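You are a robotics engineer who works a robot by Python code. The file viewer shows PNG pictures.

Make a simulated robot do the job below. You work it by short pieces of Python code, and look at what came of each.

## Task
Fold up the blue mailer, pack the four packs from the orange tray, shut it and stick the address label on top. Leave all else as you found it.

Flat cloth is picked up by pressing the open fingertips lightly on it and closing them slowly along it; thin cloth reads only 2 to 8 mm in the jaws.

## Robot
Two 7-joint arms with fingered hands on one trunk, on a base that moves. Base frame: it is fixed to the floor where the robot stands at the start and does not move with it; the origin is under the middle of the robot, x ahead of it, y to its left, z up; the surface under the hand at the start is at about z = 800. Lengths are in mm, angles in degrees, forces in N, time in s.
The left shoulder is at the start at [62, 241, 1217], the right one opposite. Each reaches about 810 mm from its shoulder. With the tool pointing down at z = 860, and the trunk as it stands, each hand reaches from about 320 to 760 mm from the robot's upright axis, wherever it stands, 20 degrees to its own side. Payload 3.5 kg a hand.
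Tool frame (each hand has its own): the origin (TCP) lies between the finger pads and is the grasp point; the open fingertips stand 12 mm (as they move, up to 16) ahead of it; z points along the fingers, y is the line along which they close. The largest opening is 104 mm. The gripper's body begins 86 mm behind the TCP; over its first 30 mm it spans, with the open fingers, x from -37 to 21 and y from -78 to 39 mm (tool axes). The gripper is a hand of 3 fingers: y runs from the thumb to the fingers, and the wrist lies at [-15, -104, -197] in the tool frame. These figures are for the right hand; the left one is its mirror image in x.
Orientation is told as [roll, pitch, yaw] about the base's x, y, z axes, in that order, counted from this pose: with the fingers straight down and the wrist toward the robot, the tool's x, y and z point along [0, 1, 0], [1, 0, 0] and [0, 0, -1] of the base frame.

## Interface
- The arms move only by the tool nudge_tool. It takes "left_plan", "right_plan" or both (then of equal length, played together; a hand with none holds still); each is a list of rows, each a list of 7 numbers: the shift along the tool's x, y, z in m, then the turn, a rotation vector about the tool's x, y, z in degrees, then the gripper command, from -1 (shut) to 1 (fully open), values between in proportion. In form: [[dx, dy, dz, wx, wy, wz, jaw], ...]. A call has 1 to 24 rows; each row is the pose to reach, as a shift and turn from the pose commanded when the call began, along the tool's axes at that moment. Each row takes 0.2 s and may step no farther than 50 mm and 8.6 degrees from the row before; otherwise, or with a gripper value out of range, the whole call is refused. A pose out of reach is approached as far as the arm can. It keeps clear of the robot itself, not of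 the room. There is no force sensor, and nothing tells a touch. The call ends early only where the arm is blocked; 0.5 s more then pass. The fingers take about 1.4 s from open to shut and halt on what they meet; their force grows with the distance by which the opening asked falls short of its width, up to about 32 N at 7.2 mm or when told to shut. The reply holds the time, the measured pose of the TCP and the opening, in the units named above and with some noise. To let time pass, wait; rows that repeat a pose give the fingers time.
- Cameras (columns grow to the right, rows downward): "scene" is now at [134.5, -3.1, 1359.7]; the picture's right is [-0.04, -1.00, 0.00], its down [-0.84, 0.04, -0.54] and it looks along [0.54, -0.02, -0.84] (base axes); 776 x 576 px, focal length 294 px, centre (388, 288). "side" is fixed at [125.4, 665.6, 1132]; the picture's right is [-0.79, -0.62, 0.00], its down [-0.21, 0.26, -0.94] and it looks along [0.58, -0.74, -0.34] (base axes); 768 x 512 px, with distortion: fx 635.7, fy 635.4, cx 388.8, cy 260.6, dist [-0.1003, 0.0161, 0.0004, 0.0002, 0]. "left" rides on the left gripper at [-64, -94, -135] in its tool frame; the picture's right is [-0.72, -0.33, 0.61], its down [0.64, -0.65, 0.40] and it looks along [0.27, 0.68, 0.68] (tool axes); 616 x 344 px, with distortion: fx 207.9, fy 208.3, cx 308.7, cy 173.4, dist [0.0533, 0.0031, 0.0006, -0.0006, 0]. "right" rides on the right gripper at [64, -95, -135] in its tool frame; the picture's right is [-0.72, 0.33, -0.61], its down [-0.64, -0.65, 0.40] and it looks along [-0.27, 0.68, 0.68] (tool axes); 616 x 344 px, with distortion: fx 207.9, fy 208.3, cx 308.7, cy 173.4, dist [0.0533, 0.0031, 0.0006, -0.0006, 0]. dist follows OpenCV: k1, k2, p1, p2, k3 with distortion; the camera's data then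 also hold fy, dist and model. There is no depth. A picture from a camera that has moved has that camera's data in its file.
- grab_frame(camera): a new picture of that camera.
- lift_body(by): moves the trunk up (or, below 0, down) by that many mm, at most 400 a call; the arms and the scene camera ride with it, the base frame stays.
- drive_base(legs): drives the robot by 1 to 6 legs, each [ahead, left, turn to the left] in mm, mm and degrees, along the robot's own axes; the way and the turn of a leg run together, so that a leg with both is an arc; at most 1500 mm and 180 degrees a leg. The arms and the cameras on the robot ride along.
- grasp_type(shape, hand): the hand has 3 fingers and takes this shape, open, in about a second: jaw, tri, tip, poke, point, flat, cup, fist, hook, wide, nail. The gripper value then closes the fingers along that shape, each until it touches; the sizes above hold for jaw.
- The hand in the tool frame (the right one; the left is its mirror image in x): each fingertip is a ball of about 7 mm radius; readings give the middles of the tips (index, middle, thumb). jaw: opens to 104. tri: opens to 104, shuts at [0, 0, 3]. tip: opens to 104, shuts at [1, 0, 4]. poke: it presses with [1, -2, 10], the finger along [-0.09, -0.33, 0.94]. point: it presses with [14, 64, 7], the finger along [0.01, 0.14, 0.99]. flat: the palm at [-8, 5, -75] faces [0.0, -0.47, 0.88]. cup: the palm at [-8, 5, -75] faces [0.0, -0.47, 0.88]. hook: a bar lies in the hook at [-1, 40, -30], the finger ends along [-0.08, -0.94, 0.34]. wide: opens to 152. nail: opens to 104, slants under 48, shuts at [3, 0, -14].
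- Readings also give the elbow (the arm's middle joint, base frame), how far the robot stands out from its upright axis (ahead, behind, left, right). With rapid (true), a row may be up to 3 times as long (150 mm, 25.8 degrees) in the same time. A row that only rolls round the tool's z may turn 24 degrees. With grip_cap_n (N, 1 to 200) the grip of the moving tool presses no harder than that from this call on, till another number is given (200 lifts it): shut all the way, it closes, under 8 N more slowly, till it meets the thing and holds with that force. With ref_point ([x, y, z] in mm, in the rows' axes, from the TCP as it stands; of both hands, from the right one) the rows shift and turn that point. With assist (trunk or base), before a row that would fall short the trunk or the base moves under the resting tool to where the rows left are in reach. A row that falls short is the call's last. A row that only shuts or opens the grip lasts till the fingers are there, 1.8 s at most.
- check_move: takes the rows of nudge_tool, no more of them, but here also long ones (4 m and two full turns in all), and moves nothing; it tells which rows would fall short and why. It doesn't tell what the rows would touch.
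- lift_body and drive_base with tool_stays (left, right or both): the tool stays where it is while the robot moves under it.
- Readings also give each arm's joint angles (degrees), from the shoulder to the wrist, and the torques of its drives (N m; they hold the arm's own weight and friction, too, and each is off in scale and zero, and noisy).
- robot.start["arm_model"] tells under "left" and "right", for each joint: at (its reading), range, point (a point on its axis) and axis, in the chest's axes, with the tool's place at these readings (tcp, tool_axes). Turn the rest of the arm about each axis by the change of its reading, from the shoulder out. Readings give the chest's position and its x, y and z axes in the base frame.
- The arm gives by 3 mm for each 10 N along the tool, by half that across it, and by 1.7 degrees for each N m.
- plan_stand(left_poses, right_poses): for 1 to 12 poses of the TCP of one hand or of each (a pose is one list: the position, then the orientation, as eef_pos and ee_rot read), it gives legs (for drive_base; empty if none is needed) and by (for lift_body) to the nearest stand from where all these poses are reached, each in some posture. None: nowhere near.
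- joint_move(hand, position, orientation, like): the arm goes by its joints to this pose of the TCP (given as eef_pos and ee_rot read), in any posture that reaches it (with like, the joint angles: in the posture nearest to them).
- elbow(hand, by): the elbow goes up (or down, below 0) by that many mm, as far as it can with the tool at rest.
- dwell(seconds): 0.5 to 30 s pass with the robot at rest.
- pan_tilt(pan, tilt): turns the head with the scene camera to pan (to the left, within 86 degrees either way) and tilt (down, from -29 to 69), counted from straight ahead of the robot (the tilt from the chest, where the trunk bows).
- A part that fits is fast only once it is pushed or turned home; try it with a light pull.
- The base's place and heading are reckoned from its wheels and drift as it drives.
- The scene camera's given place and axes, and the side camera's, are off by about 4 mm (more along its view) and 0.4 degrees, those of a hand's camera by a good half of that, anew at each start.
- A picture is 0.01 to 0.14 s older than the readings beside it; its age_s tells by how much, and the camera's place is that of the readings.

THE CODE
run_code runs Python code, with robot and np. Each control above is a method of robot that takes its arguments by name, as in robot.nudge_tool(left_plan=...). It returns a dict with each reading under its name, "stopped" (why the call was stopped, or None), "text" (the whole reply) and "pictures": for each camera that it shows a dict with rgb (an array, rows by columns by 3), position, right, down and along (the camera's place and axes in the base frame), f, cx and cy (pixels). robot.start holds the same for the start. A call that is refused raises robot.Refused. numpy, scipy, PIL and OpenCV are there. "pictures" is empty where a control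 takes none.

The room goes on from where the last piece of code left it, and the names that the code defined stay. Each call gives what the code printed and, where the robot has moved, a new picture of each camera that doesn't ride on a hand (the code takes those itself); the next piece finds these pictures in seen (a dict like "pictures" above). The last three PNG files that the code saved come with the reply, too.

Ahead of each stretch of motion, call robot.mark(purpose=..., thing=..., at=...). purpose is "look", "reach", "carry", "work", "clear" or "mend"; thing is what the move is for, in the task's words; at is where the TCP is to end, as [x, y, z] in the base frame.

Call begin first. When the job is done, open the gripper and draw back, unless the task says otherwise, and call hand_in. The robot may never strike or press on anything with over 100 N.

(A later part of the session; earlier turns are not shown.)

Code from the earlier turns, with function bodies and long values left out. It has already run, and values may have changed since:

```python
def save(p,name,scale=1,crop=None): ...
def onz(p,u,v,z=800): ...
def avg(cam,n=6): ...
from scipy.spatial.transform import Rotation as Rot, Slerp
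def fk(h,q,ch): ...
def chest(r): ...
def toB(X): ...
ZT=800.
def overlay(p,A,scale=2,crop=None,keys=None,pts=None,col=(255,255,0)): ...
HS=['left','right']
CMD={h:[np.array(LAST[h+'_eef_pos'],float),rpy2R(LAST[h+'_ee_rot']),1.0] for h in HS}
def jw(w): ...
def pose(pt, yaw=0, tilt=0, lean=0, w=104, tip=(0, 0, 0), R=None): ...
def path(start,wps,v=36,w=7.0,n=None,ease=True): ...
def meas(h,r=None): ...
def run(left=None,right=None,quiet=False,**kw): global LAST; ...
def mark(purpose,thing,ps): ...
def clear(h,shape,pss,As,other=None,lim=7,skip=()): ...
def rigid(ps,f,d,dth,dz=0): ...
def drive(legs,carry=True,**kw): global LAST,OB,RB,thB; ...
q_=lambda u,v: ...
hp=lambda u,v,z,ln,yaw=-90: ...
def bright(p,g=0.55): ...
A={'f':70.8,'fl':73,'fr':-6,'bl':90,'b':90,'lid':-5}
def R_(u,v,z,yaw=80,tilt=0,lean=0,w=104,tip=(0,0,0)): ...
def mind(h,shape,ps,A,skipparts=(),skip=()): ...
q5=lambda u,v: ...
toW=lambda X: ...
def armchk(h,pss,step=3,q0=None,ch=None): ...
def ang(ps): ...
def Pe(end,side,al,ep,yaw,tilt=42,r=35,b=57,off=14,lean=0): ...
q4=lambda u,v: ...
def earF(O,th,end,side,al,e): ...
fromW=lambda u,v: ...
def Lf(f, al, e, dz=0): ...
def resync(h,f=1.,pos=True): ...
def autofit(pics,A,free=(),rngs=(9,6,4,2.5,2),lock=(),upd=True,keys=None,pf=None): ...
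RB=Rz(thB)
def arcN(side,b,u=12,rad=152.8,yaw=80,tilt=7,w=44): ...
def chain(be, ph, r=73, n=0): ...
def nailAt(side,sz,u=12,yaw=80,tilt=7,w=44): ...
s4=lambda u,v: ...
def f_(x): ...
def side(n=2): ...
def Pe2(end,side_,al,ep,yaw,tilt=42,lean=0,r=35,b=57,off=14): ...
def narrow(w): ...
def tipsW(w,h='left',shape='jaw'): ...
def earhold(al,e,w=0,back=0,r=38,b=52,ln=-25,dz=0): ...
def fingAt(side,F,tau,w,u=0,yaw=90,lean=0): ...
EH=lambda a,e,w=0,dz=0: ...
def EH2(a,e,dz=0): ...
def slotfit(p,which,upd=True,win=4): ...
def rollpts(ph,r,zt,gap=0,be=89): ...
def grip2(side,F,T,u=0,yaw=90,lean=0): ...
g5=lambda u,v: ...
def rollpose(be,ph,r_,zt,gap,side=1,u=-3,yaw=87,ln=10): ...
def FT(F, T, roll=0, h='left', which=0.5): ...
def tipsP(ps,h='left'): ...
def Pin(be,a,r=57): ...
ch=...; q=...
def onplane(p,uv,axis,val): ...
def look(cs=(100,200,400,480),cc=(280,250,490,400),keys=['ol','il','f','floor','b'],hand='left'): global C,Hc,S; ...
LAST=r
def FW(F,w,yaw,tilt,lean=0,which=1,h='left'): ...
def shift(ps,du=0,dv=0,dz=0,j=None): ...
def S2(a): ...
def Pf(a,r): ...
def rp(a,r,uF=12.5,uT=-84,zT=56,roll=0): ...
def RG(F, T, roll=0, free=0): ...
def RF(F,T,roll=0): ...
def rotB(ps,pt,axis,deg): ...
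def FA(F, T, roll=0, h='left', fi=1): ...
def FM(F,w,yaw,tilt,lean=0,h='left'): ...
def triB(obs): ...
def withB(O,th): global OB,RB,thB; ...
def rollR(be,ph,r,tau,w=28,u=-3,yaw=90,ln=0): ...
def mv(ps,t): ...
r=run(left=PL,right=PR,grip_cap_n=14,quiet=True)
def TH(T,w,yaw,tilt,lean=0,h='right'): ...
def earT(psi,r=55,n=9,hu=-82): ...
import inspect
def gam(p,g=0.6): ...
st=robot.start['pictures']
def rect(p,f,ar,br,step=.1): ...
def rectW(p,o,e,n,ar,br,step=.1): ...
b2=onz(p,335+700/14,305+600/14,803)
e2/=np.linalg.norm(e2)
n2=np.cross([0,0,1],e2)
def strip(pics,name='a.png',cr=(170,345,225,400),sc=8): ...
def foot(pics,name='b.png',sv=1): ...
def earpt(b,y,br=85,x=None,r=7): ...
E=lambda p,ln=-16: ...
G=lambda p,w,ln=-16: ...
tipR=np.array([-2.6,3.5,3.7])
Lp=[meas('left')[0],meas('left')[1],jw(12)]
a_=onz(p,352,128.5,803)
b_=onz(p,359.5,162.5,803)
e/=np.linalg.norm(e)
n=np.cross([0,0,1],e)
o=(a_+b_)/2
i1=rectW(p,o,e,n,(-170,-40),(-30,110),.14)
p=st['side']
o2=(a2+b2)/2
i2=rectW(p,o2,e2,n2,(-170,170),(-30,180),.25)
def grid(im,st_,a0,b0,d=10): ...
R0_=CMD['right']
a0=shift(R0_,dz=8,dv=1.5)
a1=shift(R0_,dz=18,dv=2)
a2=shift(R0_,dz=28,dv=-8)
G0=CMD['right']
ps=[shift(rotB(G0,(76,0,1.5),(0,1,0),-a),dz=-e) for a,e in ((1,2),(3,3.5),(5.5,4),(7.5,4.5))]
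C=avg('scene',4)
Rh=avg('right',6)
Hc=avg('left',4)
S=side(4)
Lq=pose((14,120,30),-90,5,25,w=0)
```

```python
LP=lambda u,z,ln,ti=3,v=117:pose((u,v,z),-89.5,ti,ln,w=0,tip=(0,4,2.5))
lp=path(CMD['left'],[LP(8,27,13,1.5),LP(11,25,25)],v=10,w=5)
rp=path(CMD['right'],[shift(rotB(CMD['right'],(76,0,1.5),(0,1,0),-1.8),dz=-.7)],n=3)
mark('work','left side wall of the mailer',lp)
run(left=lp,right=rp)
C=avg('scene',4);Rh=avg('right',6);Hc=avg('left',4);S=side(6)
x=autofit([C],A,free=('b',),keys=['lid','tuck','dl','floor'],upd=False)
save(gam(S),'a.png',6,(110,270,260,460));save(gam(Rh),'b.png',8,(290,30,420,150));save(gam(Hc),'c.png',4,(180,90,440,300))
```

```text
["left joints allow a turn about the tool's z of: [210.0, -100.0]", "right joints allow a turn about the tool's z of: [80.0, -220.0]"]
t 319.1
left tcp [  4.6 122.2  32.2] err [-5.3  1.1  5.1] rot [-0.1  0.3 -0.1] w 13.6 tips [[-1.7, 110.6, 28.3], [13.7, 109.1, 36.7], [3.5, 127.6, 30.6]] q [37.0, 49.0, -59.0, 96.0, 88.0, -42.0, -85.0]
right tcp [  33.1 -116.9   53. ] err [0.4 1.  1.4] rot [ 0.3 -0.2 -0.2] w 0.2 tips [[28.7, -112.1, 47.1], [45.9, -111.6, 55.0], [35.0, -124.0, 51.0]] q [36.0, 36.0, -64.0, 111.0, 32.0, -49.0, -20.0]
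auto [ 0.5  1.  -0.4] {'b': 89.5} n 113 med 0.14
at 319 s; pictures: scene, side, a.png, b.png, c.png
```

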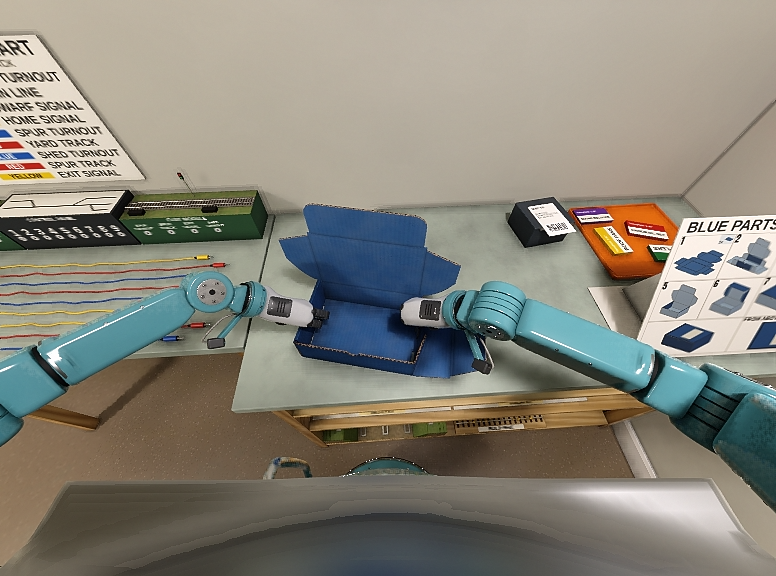

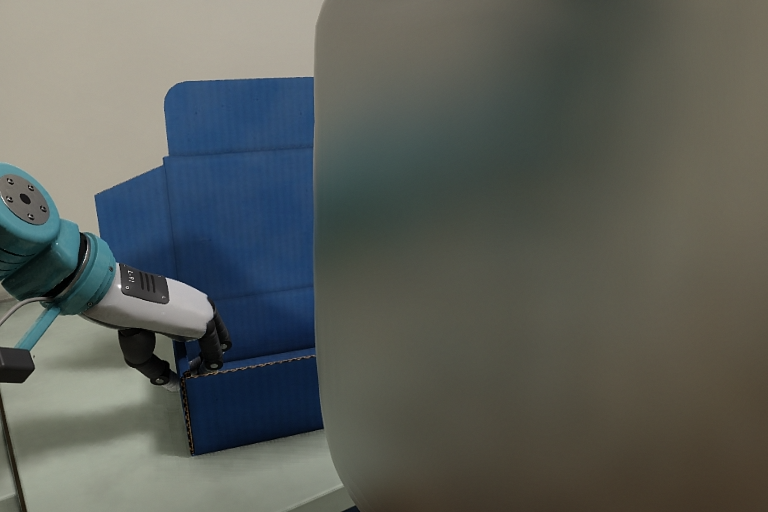

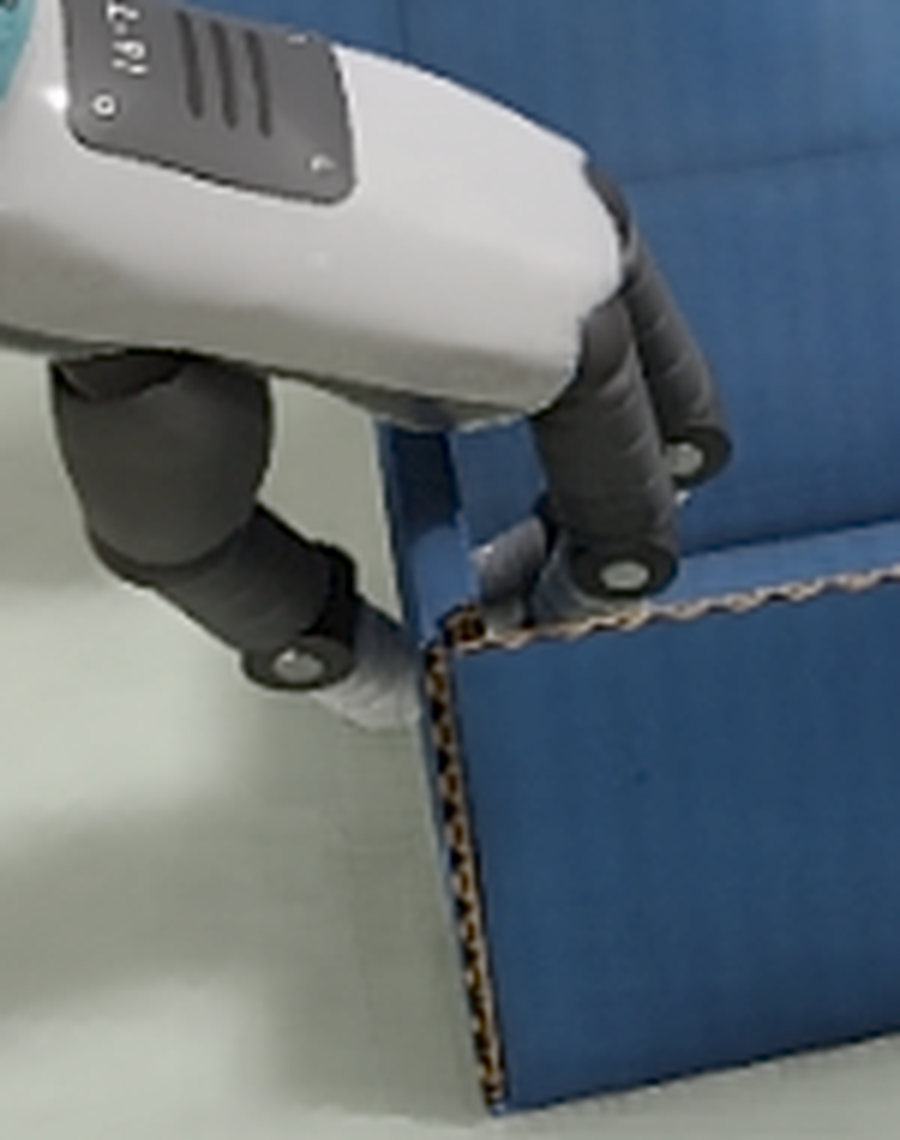

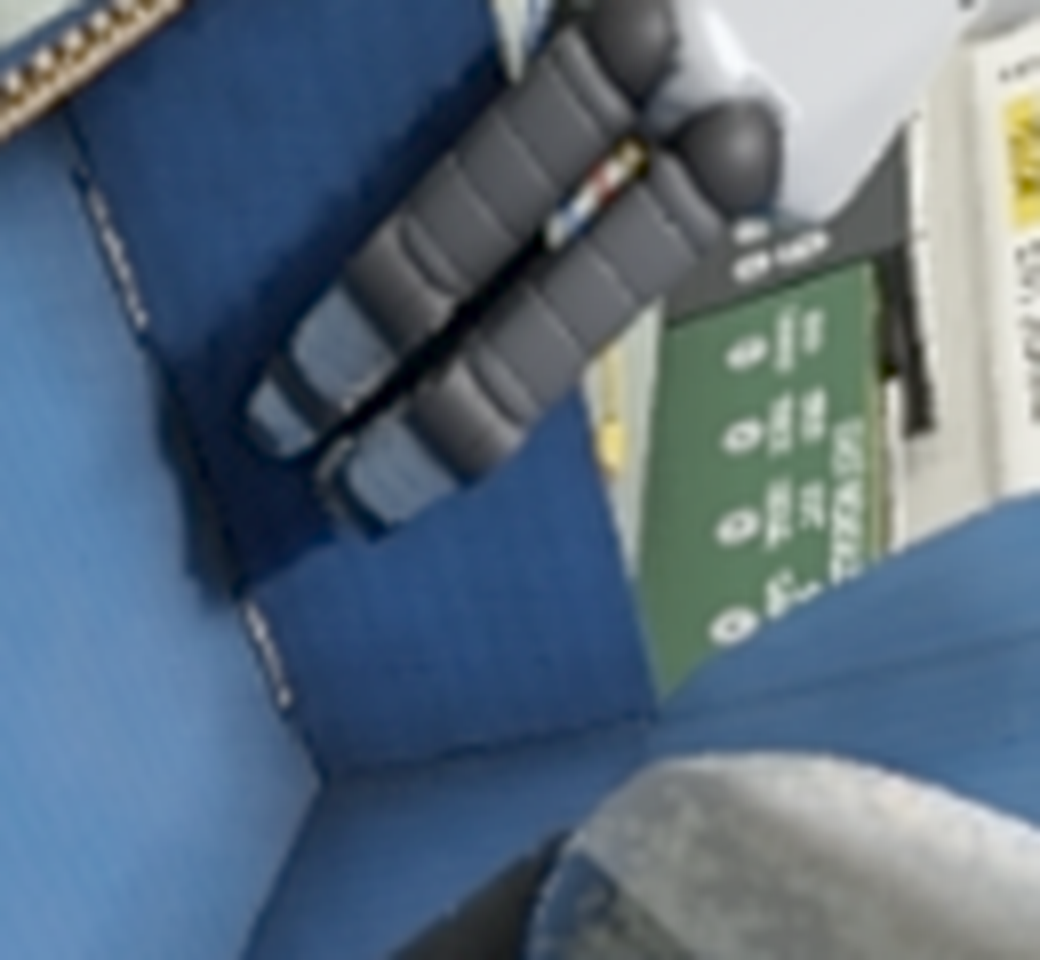

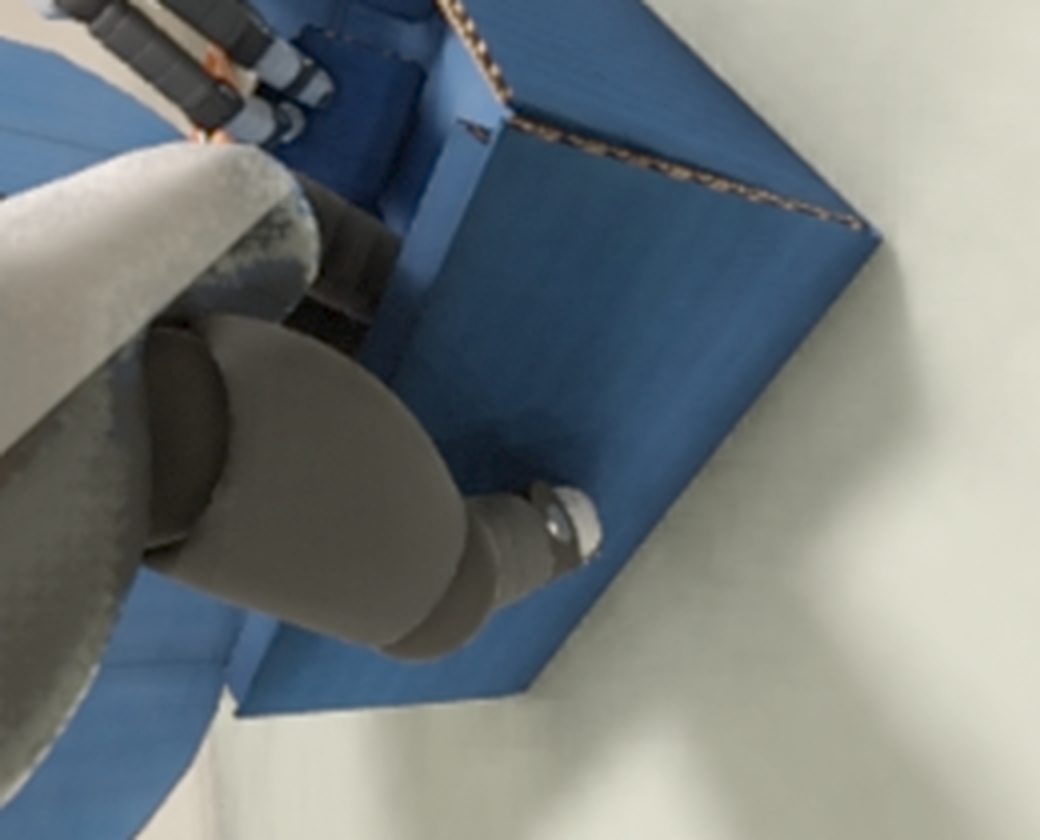

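```python
lp=path(CMD['left'],[LP(8,21,31,3,117.5),LP(7,15,32,3,117.5)],v=5,w=4)
run(left=lp,grip_cap_n=12)
S15=side(8);R15=avg('right',8);Hc=avg('left',4)
save(gam(S15),'a.png',8,(140,310,250,420));save(gam(R15),'b.png',8,(290,30,420,150));save(gam(Hc),'c.png',6,(200,90,360,220))
```

```text
["left joints allow a turn about the tool's z of: [210.0, -90.0]"]
t 320.5
left tcp [  5.3 122.1  22.9] err [-0.3  0.5  6. ] rot [-0.1 -0.2  0.1] w 14.4 tips [[1.5, 108.8, 17.1], [15.4, 108.2, 28.2], [5.7, 127.5, 20.1]] q [33.0, 51.0, -59.0, 98.0, 87.0, -32.0, -91.0]
right tcp [  34.3 -116.4   54.8] err [1.6 1.6 3.2] rot [ 0.3 -0.2 -0.2] w 0.2 tips [[31.0, -110.0, 50.1], [45.9, -110.3, 56.3], [35.5, -122.6, 51.5]] q [38.0, 36.0, -65.0, 111.0, 32.0, -49.0, -20.0]
at 320 s; pictures: scene, side, a.png, b.png, c.png
```

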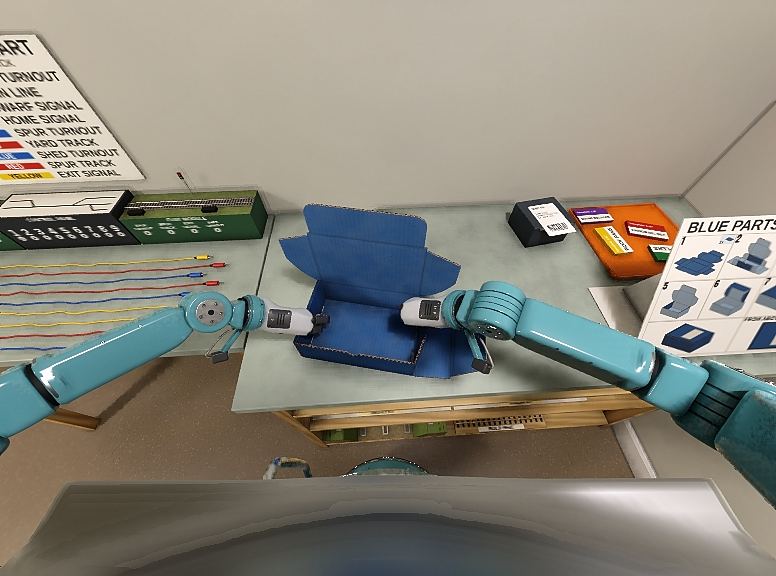

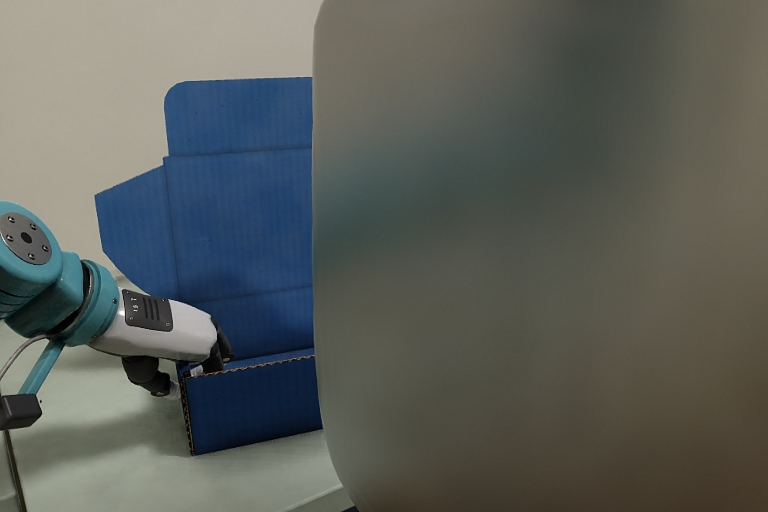

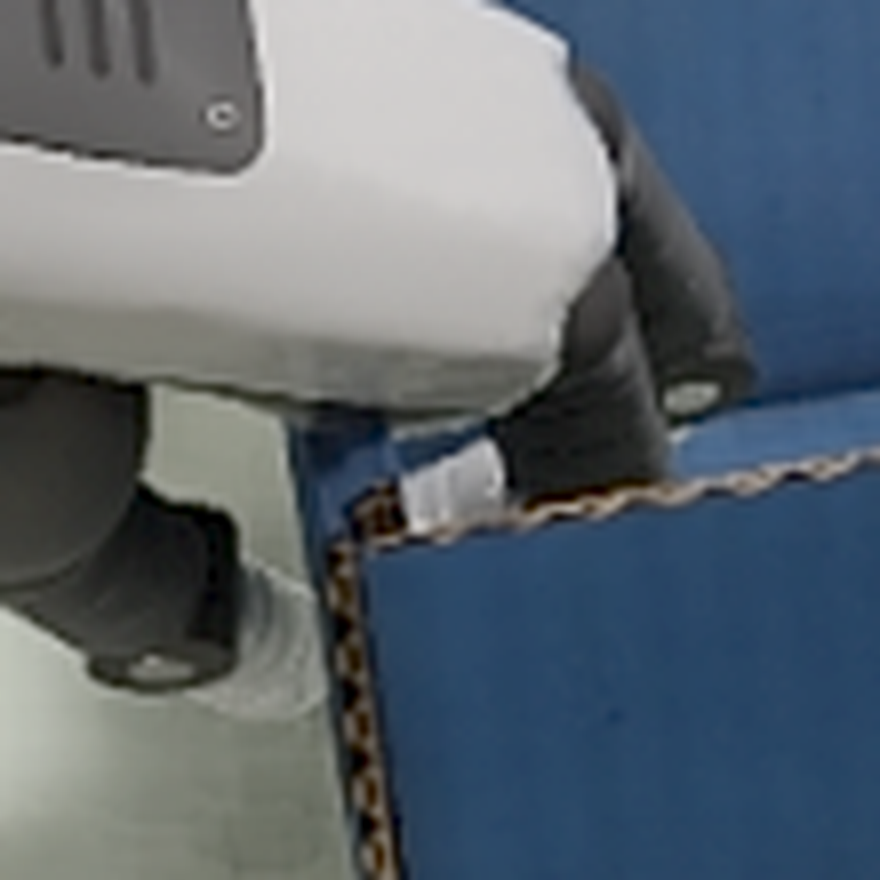

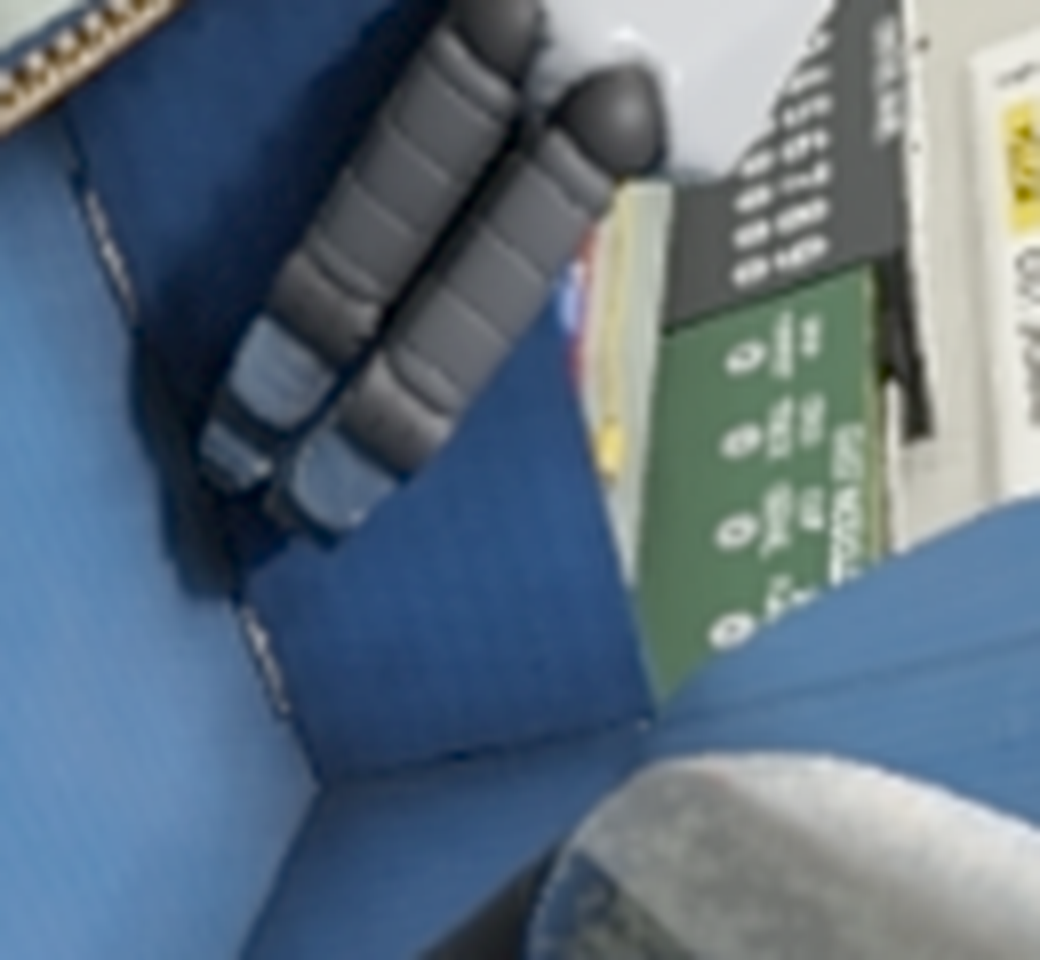

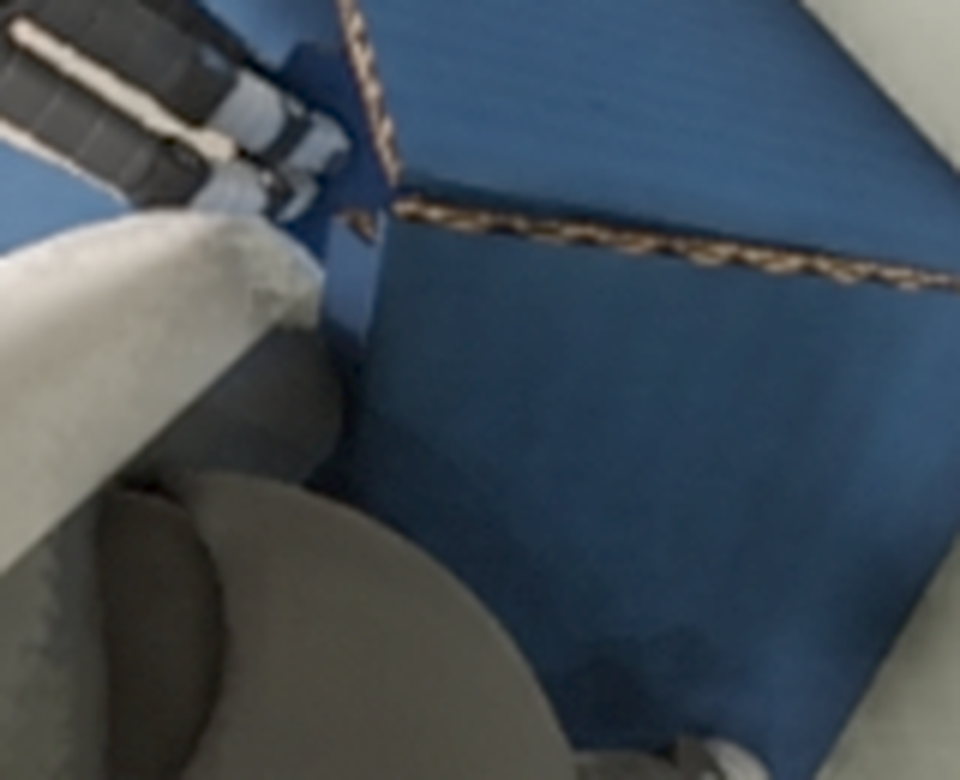

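```python
L0=CMD['left']
lp=[shift(L0,du=.8,dz=-3),shift(L0,du=1.7,dz=-6.5),shift(L0,du=2.5,dz=-10)]
run(left=lp)
S16=side(8);R16=avg('right',8);H16=avg('left',6)
strip([S15,S16],cr=(178,357,206,385),sc=20)
strip([R15,R16],'b.png',cr=(292,45,342,130),sc=11)
strip([Hc,H16],'c.png',cr=(240,110,290,160),sc=11)
```

```text
["left joints allow a turn about the tool's z of: [210.0, -90.0]"]
t 321.6
left tcp [  4.2 120.5  16.6] err [-3.9 -1.1  9.7] rot [-0.1  0.2  0.1] w 14.4 tips [[0.3, 107.7, 12.6], [15.1, 107.4, 21.4], [4.1, 126.8, 15.4]] q [33.0, 50.0, -59.0, 96.0, 88.0, -32.0, -92.0]
right tcp [  34.1 -116.8   54.7] err [1.3 1.2 3.1] rot [ 0.3 -0.2 -0.2] w 0.2 tips [[31.6, -111.2, 50.9], [45.7, -110.7, 56.2], [35.3, -123.0, 51.4]] q [38.0, 36.0, -65.0, 111.0, 32.0, -49.0, -20.0]
at 322 s; pictures: scene, side, a.png, b.png, c.png
```

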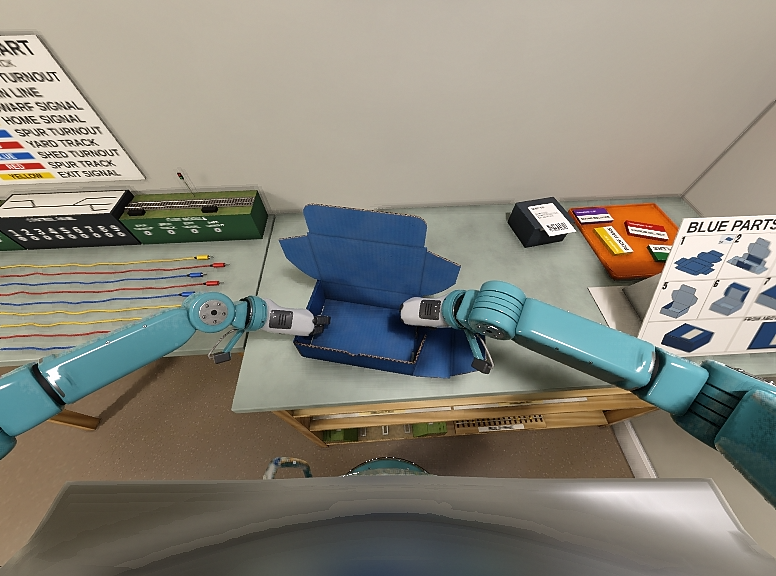

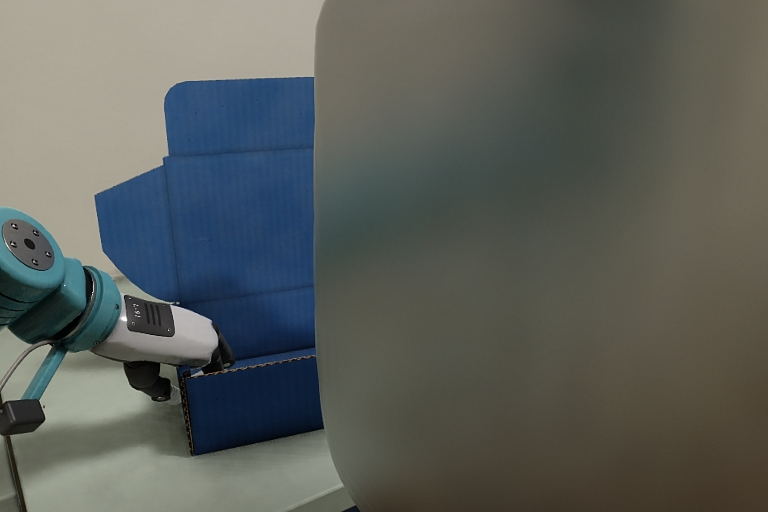

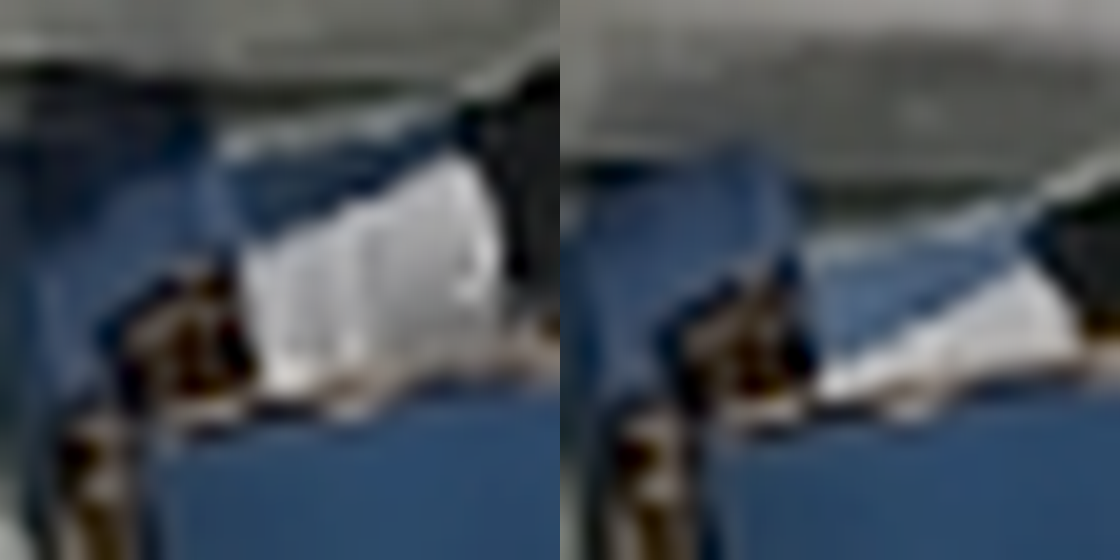

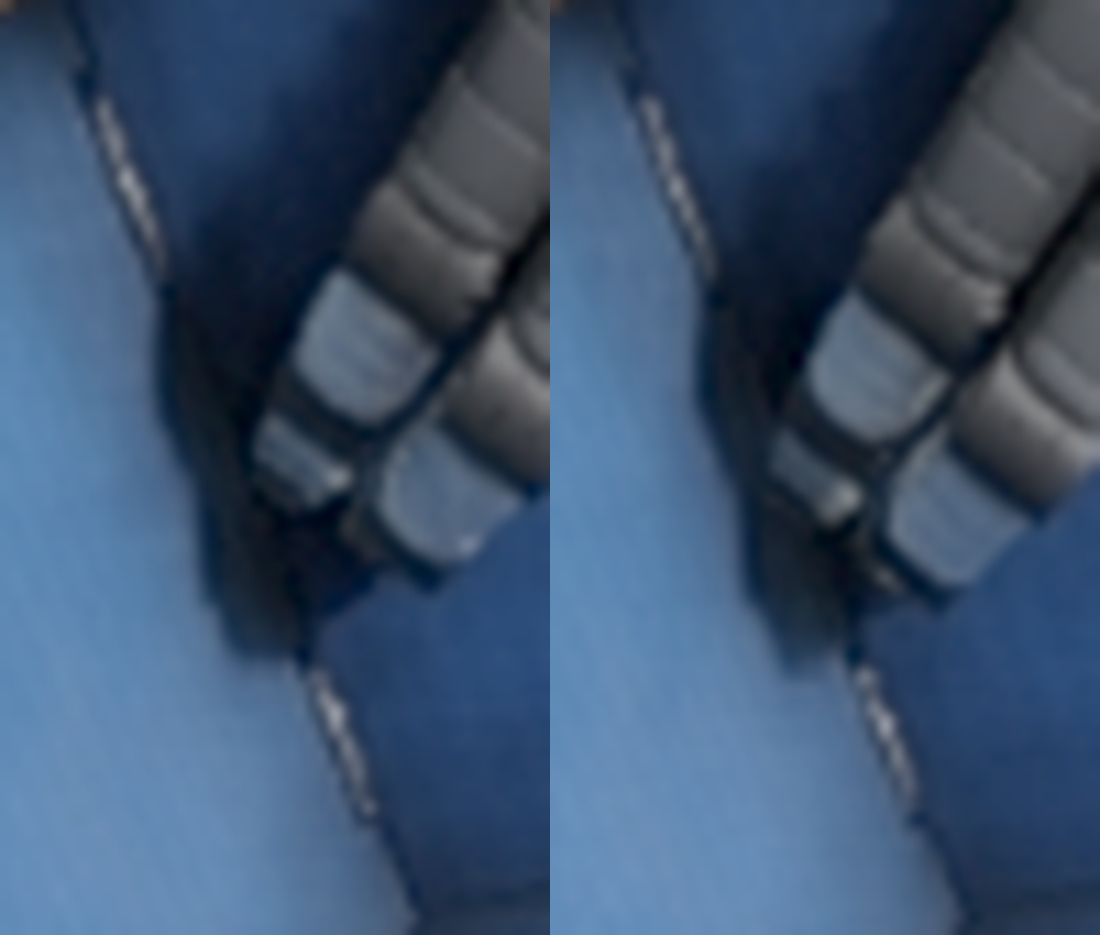

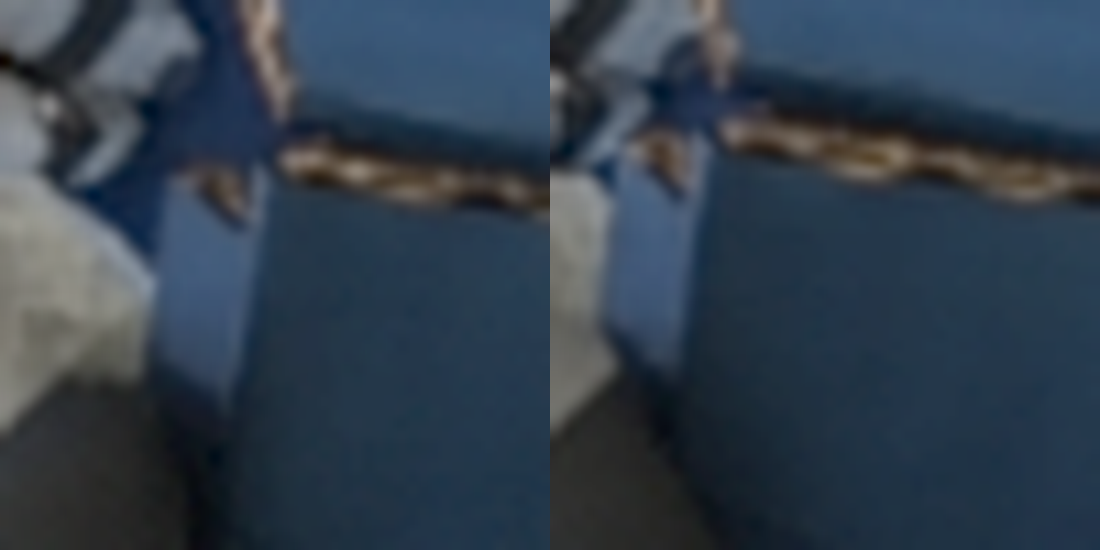

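```python
def wrench(h):
    p,R=meas(h);e=R.T@(p-CMD[h][0]);F=RB.T@R@(e/np.array([.15,.15,.3]))
    M=RB.T@np.degrees(Rot.from_matrix(R@CMD[h][1].T).as_rotvec())/1.7
    print(h,'F',F.round(),'M',M.round(2))
L0=CMD['left'];c=toB(L0[0])-[0,0,ZT]
lp=[shift(rotB(L0,c,(0,1,0),-a),du=du,dz=dz) for a,du,dz in ((2.5,.5,-.5),(5,1,-2),(7.5,1.5,-4))]
run(left=lp);wrench('left')
S17=side(8);R17=avg('right',8);H17=avg('left',6)
strip([S15,S17],cr=(178,357,206,385),sc=20)
strip([R15,R17],'b.png',cr=(292,45,342,130),sc=11)
save(gam(H17),'c.png',6,(200,70,360,220))
```

```text
["left joints allow a turn about the tool's z of: [220.0, -110.0]"]
t 322.7
left tcp [  9.9 120.9  19.6] err [ 0.2 -0.7 16.7] rot [1.2 2.5 0.3] w 13.7 tips [[6.9, 107.3, 13.6], [21.0, 106.2, 24.4], [8.2, 126.9, 16.3]] q [31.0, 51.0, -59.0, 98.0, 84.0, -27.0, -93.0]
right tcp [  31.3 -118.6   55.4] err [-1.4 -0.6  3.8] rot [ 0.4 -0.2 -0.1] w 0.2 tips [[28.5, -112.4, 49.7], [42.9, -112.5, 56.9], [32.5, -124.8, 52.1]] q [38.0, 36.0, -65.0, 111.0, 32.0, -49.0, -20.0]
left F [28. -5. 76.] M [0.72 1.48 0.19]
at 323 s; pictures: scene, side, a.png, b.png, c.png
```

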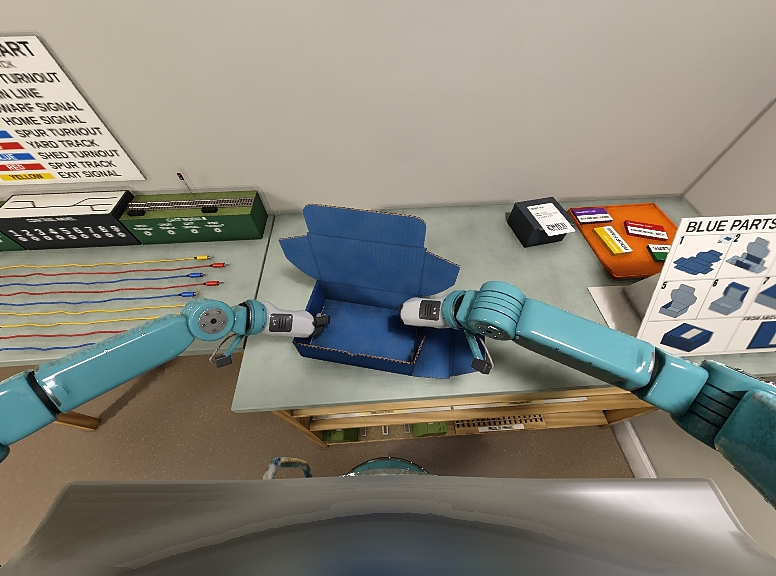

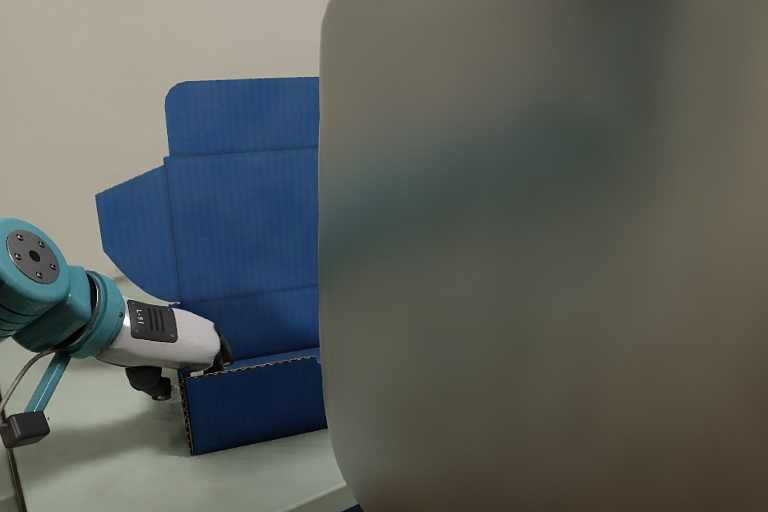

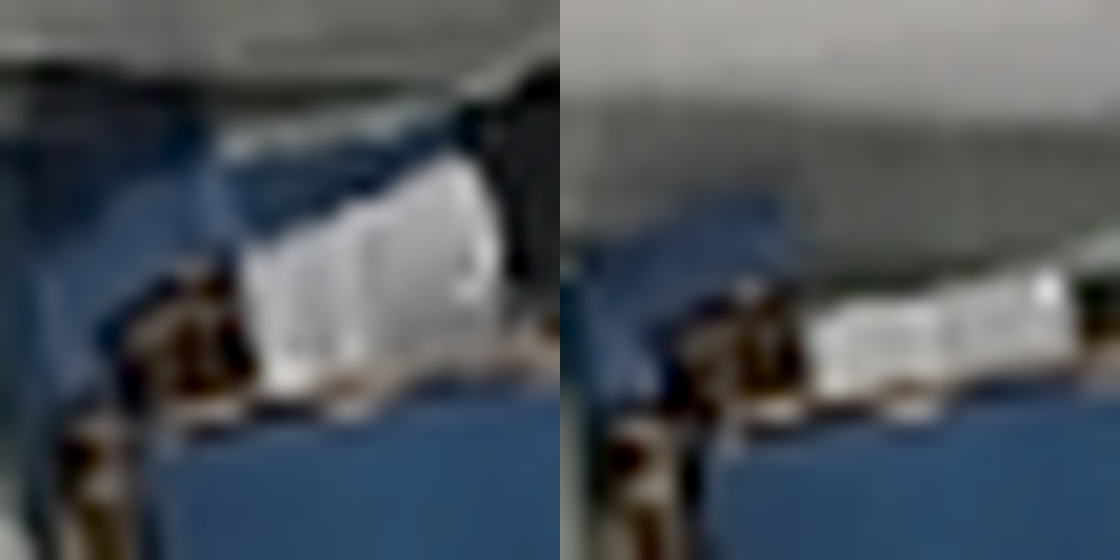

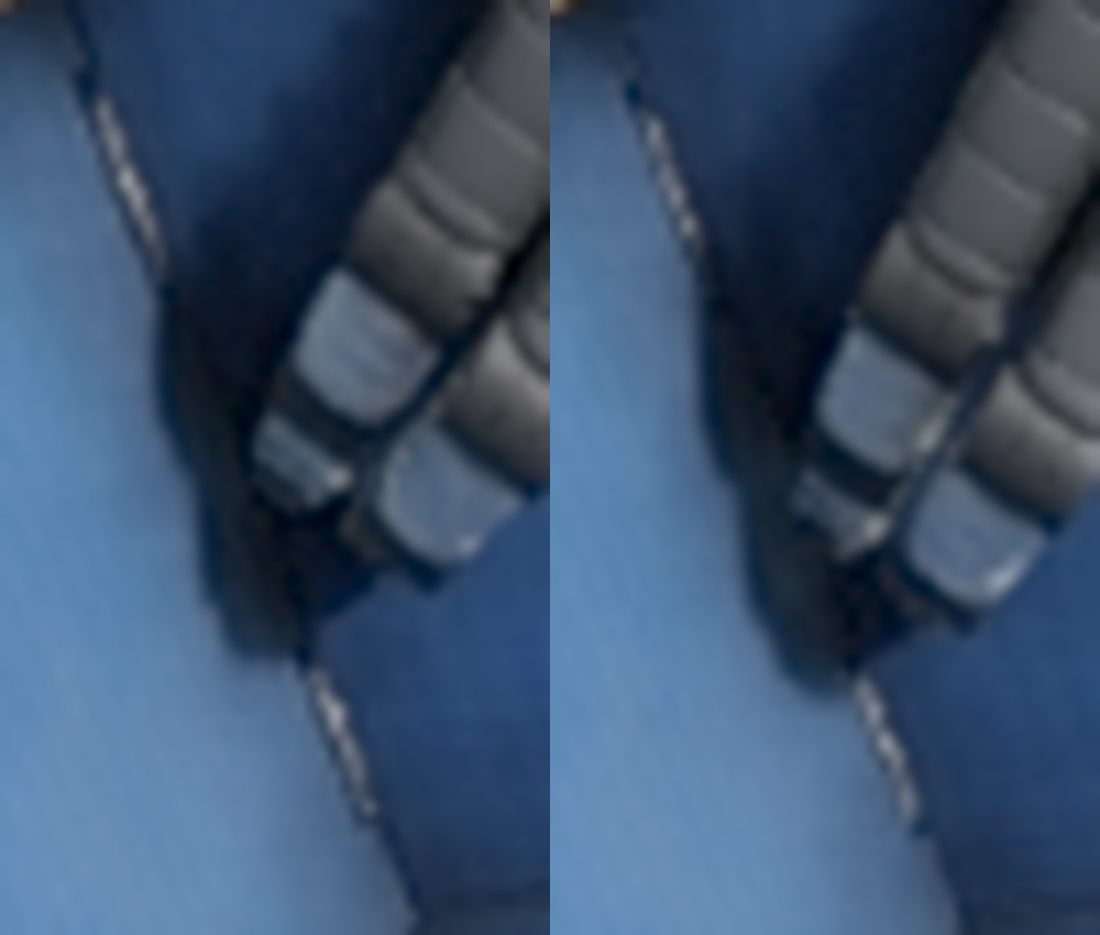

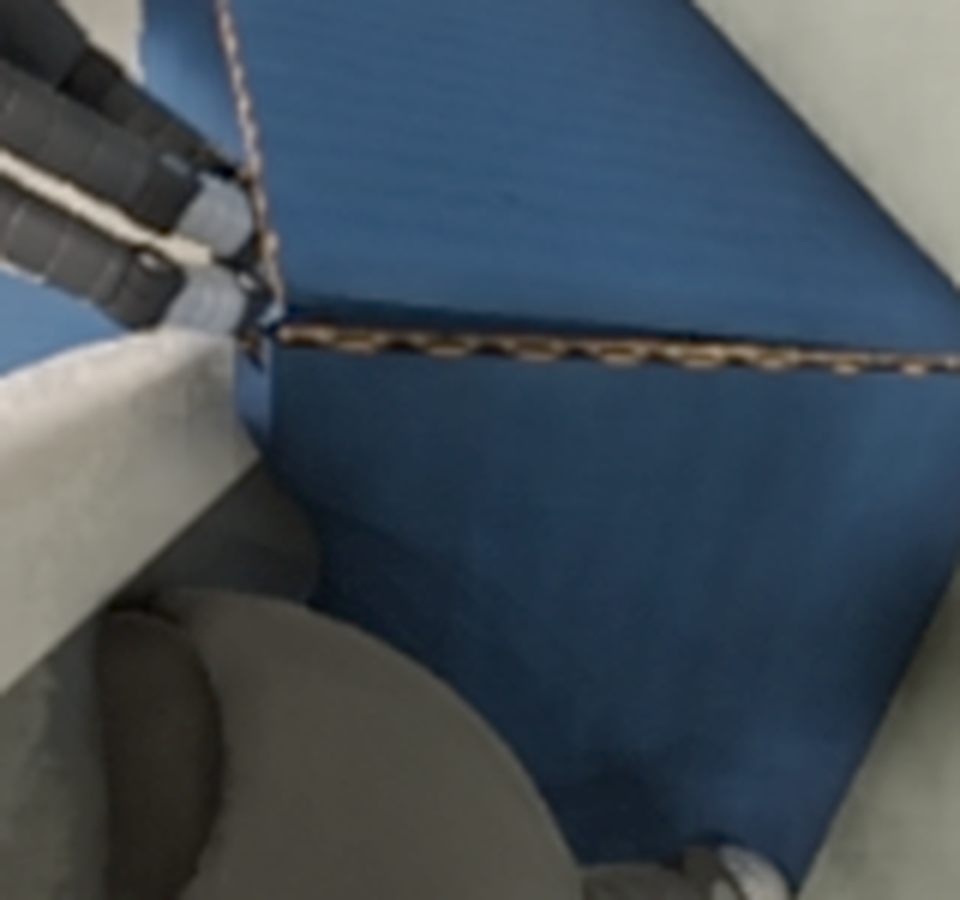

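```python
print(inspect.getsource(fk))
def torq(h,n=8):
    rs=[robot.grab_frame(camera='left') for _ in range(n)]
    return np.mean([r[h+'_joint torques'] for r in rs],0),np.std([r[h+'_joint torques'] for r in rs],0),np.array(rs[-1][h+'_joint angles']),rs[-1]
tq,sd,q,r=torq('left');print(tq.round(2),sd.round(2),q,r['t'])
def jac(h,q,ch,pt=(0,0,0)):
    p0,R0_=fk(h,q,ch)[:2];J=[]
    for i in range(7):
        q2=np.array(q,float);q2[i]+=.1;p,R=fk(h,q2,ch)[:2]
        J.append(np.r_[(p+R@pt-p0-R0_@pt)/1000,Rot.from_matrix(R@R0_.T).as_rotvec()]/np.radians(.1))
    return np.array(J).T
ch=chest(LAST)
J=jac('left',q,ch,np.array([-20,8,-70.]));print((RB.T@J[:3]).round(3))
q0=np.array([51.2,39.4,-63.9,80.2,94.7,-65.7,-73.5]);J0=jac('left',q0,ch);print((RB.T@J0[:3]).round(3))
print(robot.start['left_joint angles'],robot.start['left_joint torques'])
print((jac('left',robot.start['left_joint angles'],chest(robot.start))[:3]).round(3))
```

```text
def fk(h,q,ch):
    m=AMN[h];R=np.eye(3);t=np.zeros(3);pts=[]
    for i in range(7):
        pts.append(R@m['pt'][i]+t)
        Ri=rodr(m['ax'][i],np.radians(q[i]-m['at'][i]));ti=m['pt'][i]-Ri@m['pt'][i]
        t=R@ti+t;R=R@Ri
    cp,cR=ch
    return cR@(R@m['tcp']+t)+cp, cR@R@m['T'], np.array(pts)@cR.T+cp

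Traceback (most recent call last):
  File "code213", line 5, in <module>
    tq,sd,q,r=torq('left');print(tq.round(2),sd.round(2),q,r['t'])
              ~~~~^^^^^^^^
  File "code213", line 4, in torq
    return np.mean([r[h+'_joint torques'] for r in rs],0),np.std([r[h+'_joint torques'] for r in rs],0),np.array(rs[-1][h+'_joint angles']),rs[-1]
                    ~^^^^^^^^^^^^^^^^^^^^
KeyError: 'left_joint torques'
at 323 s; pictures: none, as the robot has not moved
```

```python
tq=np.array(LAST['left_joint torques']);q=np.array(LAST['left_joint angles']);print(tq,q)
def jac(h,q,ch,pt=(0,0,0)):
    pt=np.array(pt,float);p0,R0_=fk(h,q,ch)[:2];J=[]
    for i in range(7):
        q2=np.array(q,float);q2[i]+=.1;p,R=fk(h,q2,ch)[:2]
        J.append(np.r_[(p+R@pt-p0-R0_@pt)/1000,Rot.from_matrix(R@R0_.T).as_rotvec()]/np.radians(.1))
    return np.array(J).T
ch=chest(LAST)
J=jac('left',q,ch,np.array([-20,8,-70.]));print((RB.T@J[:3]).round(3))
q0=np.array([51.2,39.4,-63.9,80.2,94.7,-65.7,-73.5]);J0=jac('left',q0,ch);print((RB.T@J0[:3]).round(3))
print(robot.start['left_joint angles'],robot.start['left_joint torques'])
print((jac('left',robot.start['left_joint angles'],chest(robot.start))[:3]).round(3))
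print('right',LAST['right_joint torques'],LAST['right_joint angles'])
print((jac('right',LAST['right_joint angles'],ch)[:3]).round(3))
```

```text
[ -3.73  13.84  -5.65 -11.94  -4.54  -2.33  -1.49] [ 30.9  50.7 -59.2  98.1  84.2 -27.2 -93.1]
[[ 0.393 -0.059  0.326 -0.084 -0.028  0.156 -0.002]
 [ 0.068  0.506  0.141 -0.322 -0.082 -0.01  -0.027]
 [ 0.343 -0.058  0.283  0.245  0.068  0.075  0.026]]
[[ 0.413 -0.049  0.303 -0.067 -0.067  0.213 -0.035]
 [ 0.071  0.577  0.028 -0.297 -0.176 -0.058 -0.013]
 [ 0.396 -0.047  0.291  0.171  0.099  0.02   0.009]]
[17.0, 20.4, -13.0, 142.8, 12.6, -111.1, 25.7] [4.59, 2.18, 2.69, 4.37, -0.23, 0.68, 0.05]
[[ 0.265  0.005  0.118 -0.057 -0.092  0.174  0.012]
 [ 0.     0.321  0.264 -0.094 -0.172 -0.096 -0.035]
 [ 0.335 -0.027  0.121  0.254 -0.035  0.099  0.009]]
right [5.72, 3.57, 2.27, 2.34, 0.35, -0.52, 0.26] [37.5, 36.4, -65.3, 110.6, 31.7, -48.6, -19.5]
[[ 0.382 -0.103  0.308 -0.056 -0.127  0.119 -0.024]
 [-0.142 -0.548 -0.202  0.326  0.137  0.147  0.029]
 [ 0.383 -0.146  0.302  0.288 -0.039  0.119 -0.007]]
at 323 s; pictures: none, as the robot has not moved
```

```python
LOG=[]
_run=run
def run(*a,**k):
    try: r=_run(*a,**k)
    finally: LOG.append(({k_:v for k_,v in LAST.items() if k_!='pictures'},{h:[np.array(CMD[h][0]),np.array(CMD[h][1]),CMD[h][2]] for h in HS}))
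    return r
LOG.append(({k_:v for k_,v in LAST.items() if k_!='pictures'},{h:[np.array(CMD[h][0]),np.array(CMD[h][1]),CMD[h][2]] for h in HS}))
def gbasis(h,q,ch):
    # torques from unit weights at elbow, wrist, hand middle
    def P(q):
        p,R,pts=fk(h,q,ch);return np.array([pts[3][2],pts[5][2],(p+R@[0,-40,-110])[2]])/1000
    p0=P(q);G=[]
    for i in range(7):
        q2=np.array(q,float);q2[i]+=.1;G.append((P(q2)-p0)/np.radians(.1))
    return np.array(G)
data=[('left',robot.start['left_joint angles'],robot.start['left_joint torques'],chest(robot.start)),('right',robot.start['right_joint angles'],robot.start['right_joint torques'],chest(robot.start)),
 ('right',[37.9,17.8,-55.1,109.6,39.4,-71.3,0.4],[8.65,-0.59,3.49,4.21,0.15,0.75,0.09],ch)]
Gm=np.vstack([gbasis(h,q_,c_) for h,q_,t_,c_ in data]);tt=np.concatenate([d[2] for d in data])
GW=np.linalg.lstsq(Gm,tt,rcond=None)[0];print(GW,(Gm@GW-tt).round(1))
def force(h,pt=(0,0,0),r=None,quiet=False):
    r=r or LAST;q=np.array(r[h+'_joint angles']);c=chest(r);te=np.array(r[h+'_joint torques'])-gbasis(h,q,c)@GW
    J=jac(h,q,c,pt);w=np.array([1,1,1,1,2,2,2.])
    F=np.linalg.lstsq(-J[:3].T*w[:,None],te*w,rcond=None)[0]
    if not quiet: print(h,'F on hand',(RB.T@F).round(),'res',(te+J[:3].T@F).round(1))
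    return RB.T@F,te
F,te=force('left',(-20,8,-70));force('right')
J=jac('left',q,ch);p,R=meas('left');dx=np.r_[(p-CMD['left'][0])/1000,Rot.from_matrix(R@CMD['left'][1].T).as_rotvec()]
Wt=np.array([1,1,1,.2,.2,.2])
for groups in ([[0,1,2,3],[4,5,6]],[[0,1],[2,3],[4,5,6]]):
    M=np.array([J[:,g]@(-te[g]) for g in groups]).T
    c=np.linalg.lstsq(M*Wt[:,None],dx*Wt,rcond=None)[0];print(1/c,(M@c*1000).round(1),(dx*1000).round(1))
```

```text
[24.60909788  2.30120456 11.98754955] [ 1.4 -0.1 -0.9 -1.4  0.   0.1  0.1 -0.1 -0.9  0.1 -0.5 -0.1  0.2 -0.
  0.3 -0.6 -0.  -0.6  0.   0.1  0. ]
left F on hand [ -5. -13.  44.] res [ 1.1  0.  -0.9  0.6 -0.7 -0.3 -0.1]
right F on hand [3. 4. 2.] res [-0.  -0.2  0.1  0.  -0.  -0.1  0.1]
[2281.40717591 2379.87625779] [  1.2  -5.2   5.6 -13.5  -5.1  -2.4] [-0.1 -0.7 16.7 40.5 27.2  5.7]
[  -641.3197186     418.36707552 -24566.34548624] [ -3.5  -1.5   9.4 -18.4  -6.6  -6.6] [-0.1 -0.7 16.7 40.5 27.2  5.7]
at 323 s; pictures: none, as the robot has not moved
```

```python
c0=(np.array([154.5,361.9,1263.3]),np.array([[0.9346,-0.3454,-0.085],[0.3466,0.938,0.0001],[0.0797,-0.0296,0.9964]]).T)
c1=chest(LAST);print(c1[0],c1[1].T.round(4))
p,R=meas('left');pc=c1[1].T@(p-c1[0]);print('trunk part',(RB.T@(p-(c0[1]@pc+c0[0]))).round(1),(RB.T@np.degrees(Rot.from_matrix(c1[1]@c0[1].T).as_rotvec())).round(2))
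print(LAST['robot x, y, heading'])
```

```text
[ 152.4  362.5 1263.7] [[ 0.9347 -0.3455 -0.0832]
 [ 0.3468  0.9379  0.0015]
 [ 0.0775 -0.0302  0.9965]]
trunk part [-1.4  0.2  1.4] [ 0.09 -0.09 -0.01]
[127.7, 370.1, -20.4]
at 323 s; pictures: none, as the robot has not moved
```

```python
L0=CMD['left']
lp=[shift(L0,du=.5,dv=-1.2,dz=-2),shift(L0,du=1,dv=-2.5,dz=-4.5),shift(L0,du=1,dv=-2.5,dz=-4.5)]
run(left=lp);wrench('left');force('left',(-20,8,-70))
S18=side(8);R18=avg('right',8);H18=avg('left',6)
strip([S17,S18],cr=(178,357,206,385),sc=20)
strip([R17,R18],'b.png',cr=(292,45,342,130),sc=11)
```

```text
STOPPED stopped in row 3 (left hand): the arm was blocked; the commanded pose is now the measured one
left tcp [ 13.5 126.3  20.5] err [ 2.8  7.2 22.1] rot [ 3.   3.2 -0.4] w 13.7 tips [[10.9, 111.9, 14.9], [24.5, 111.2, 24.7], [13.0, 131.5, 17.8]] q [33.0, 51.0, -60.0, 99.0, 81.0, -29.0, -90.0]
Traceback (most recent call last):
  File "code217", line 3, in <module>
    run(left=lp);wrench('left');force('left',(-20,8,-70))
    ~~~^^^^^^^^^
  File "code215", line 4, in run
    try: r=_run(*a,**k)
           ~~~~^^^^^^^^
  File "code13", line 47, in run
    print('STOPPED',r['stopped']);report(list(PS));raise RuntimeError('stopped')
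                                                   ^^^^^^^^^^^^^^^^^^^^^^^^^^^^^
RuntimeError: stopped
at 324 s; pictures: scene, side
```

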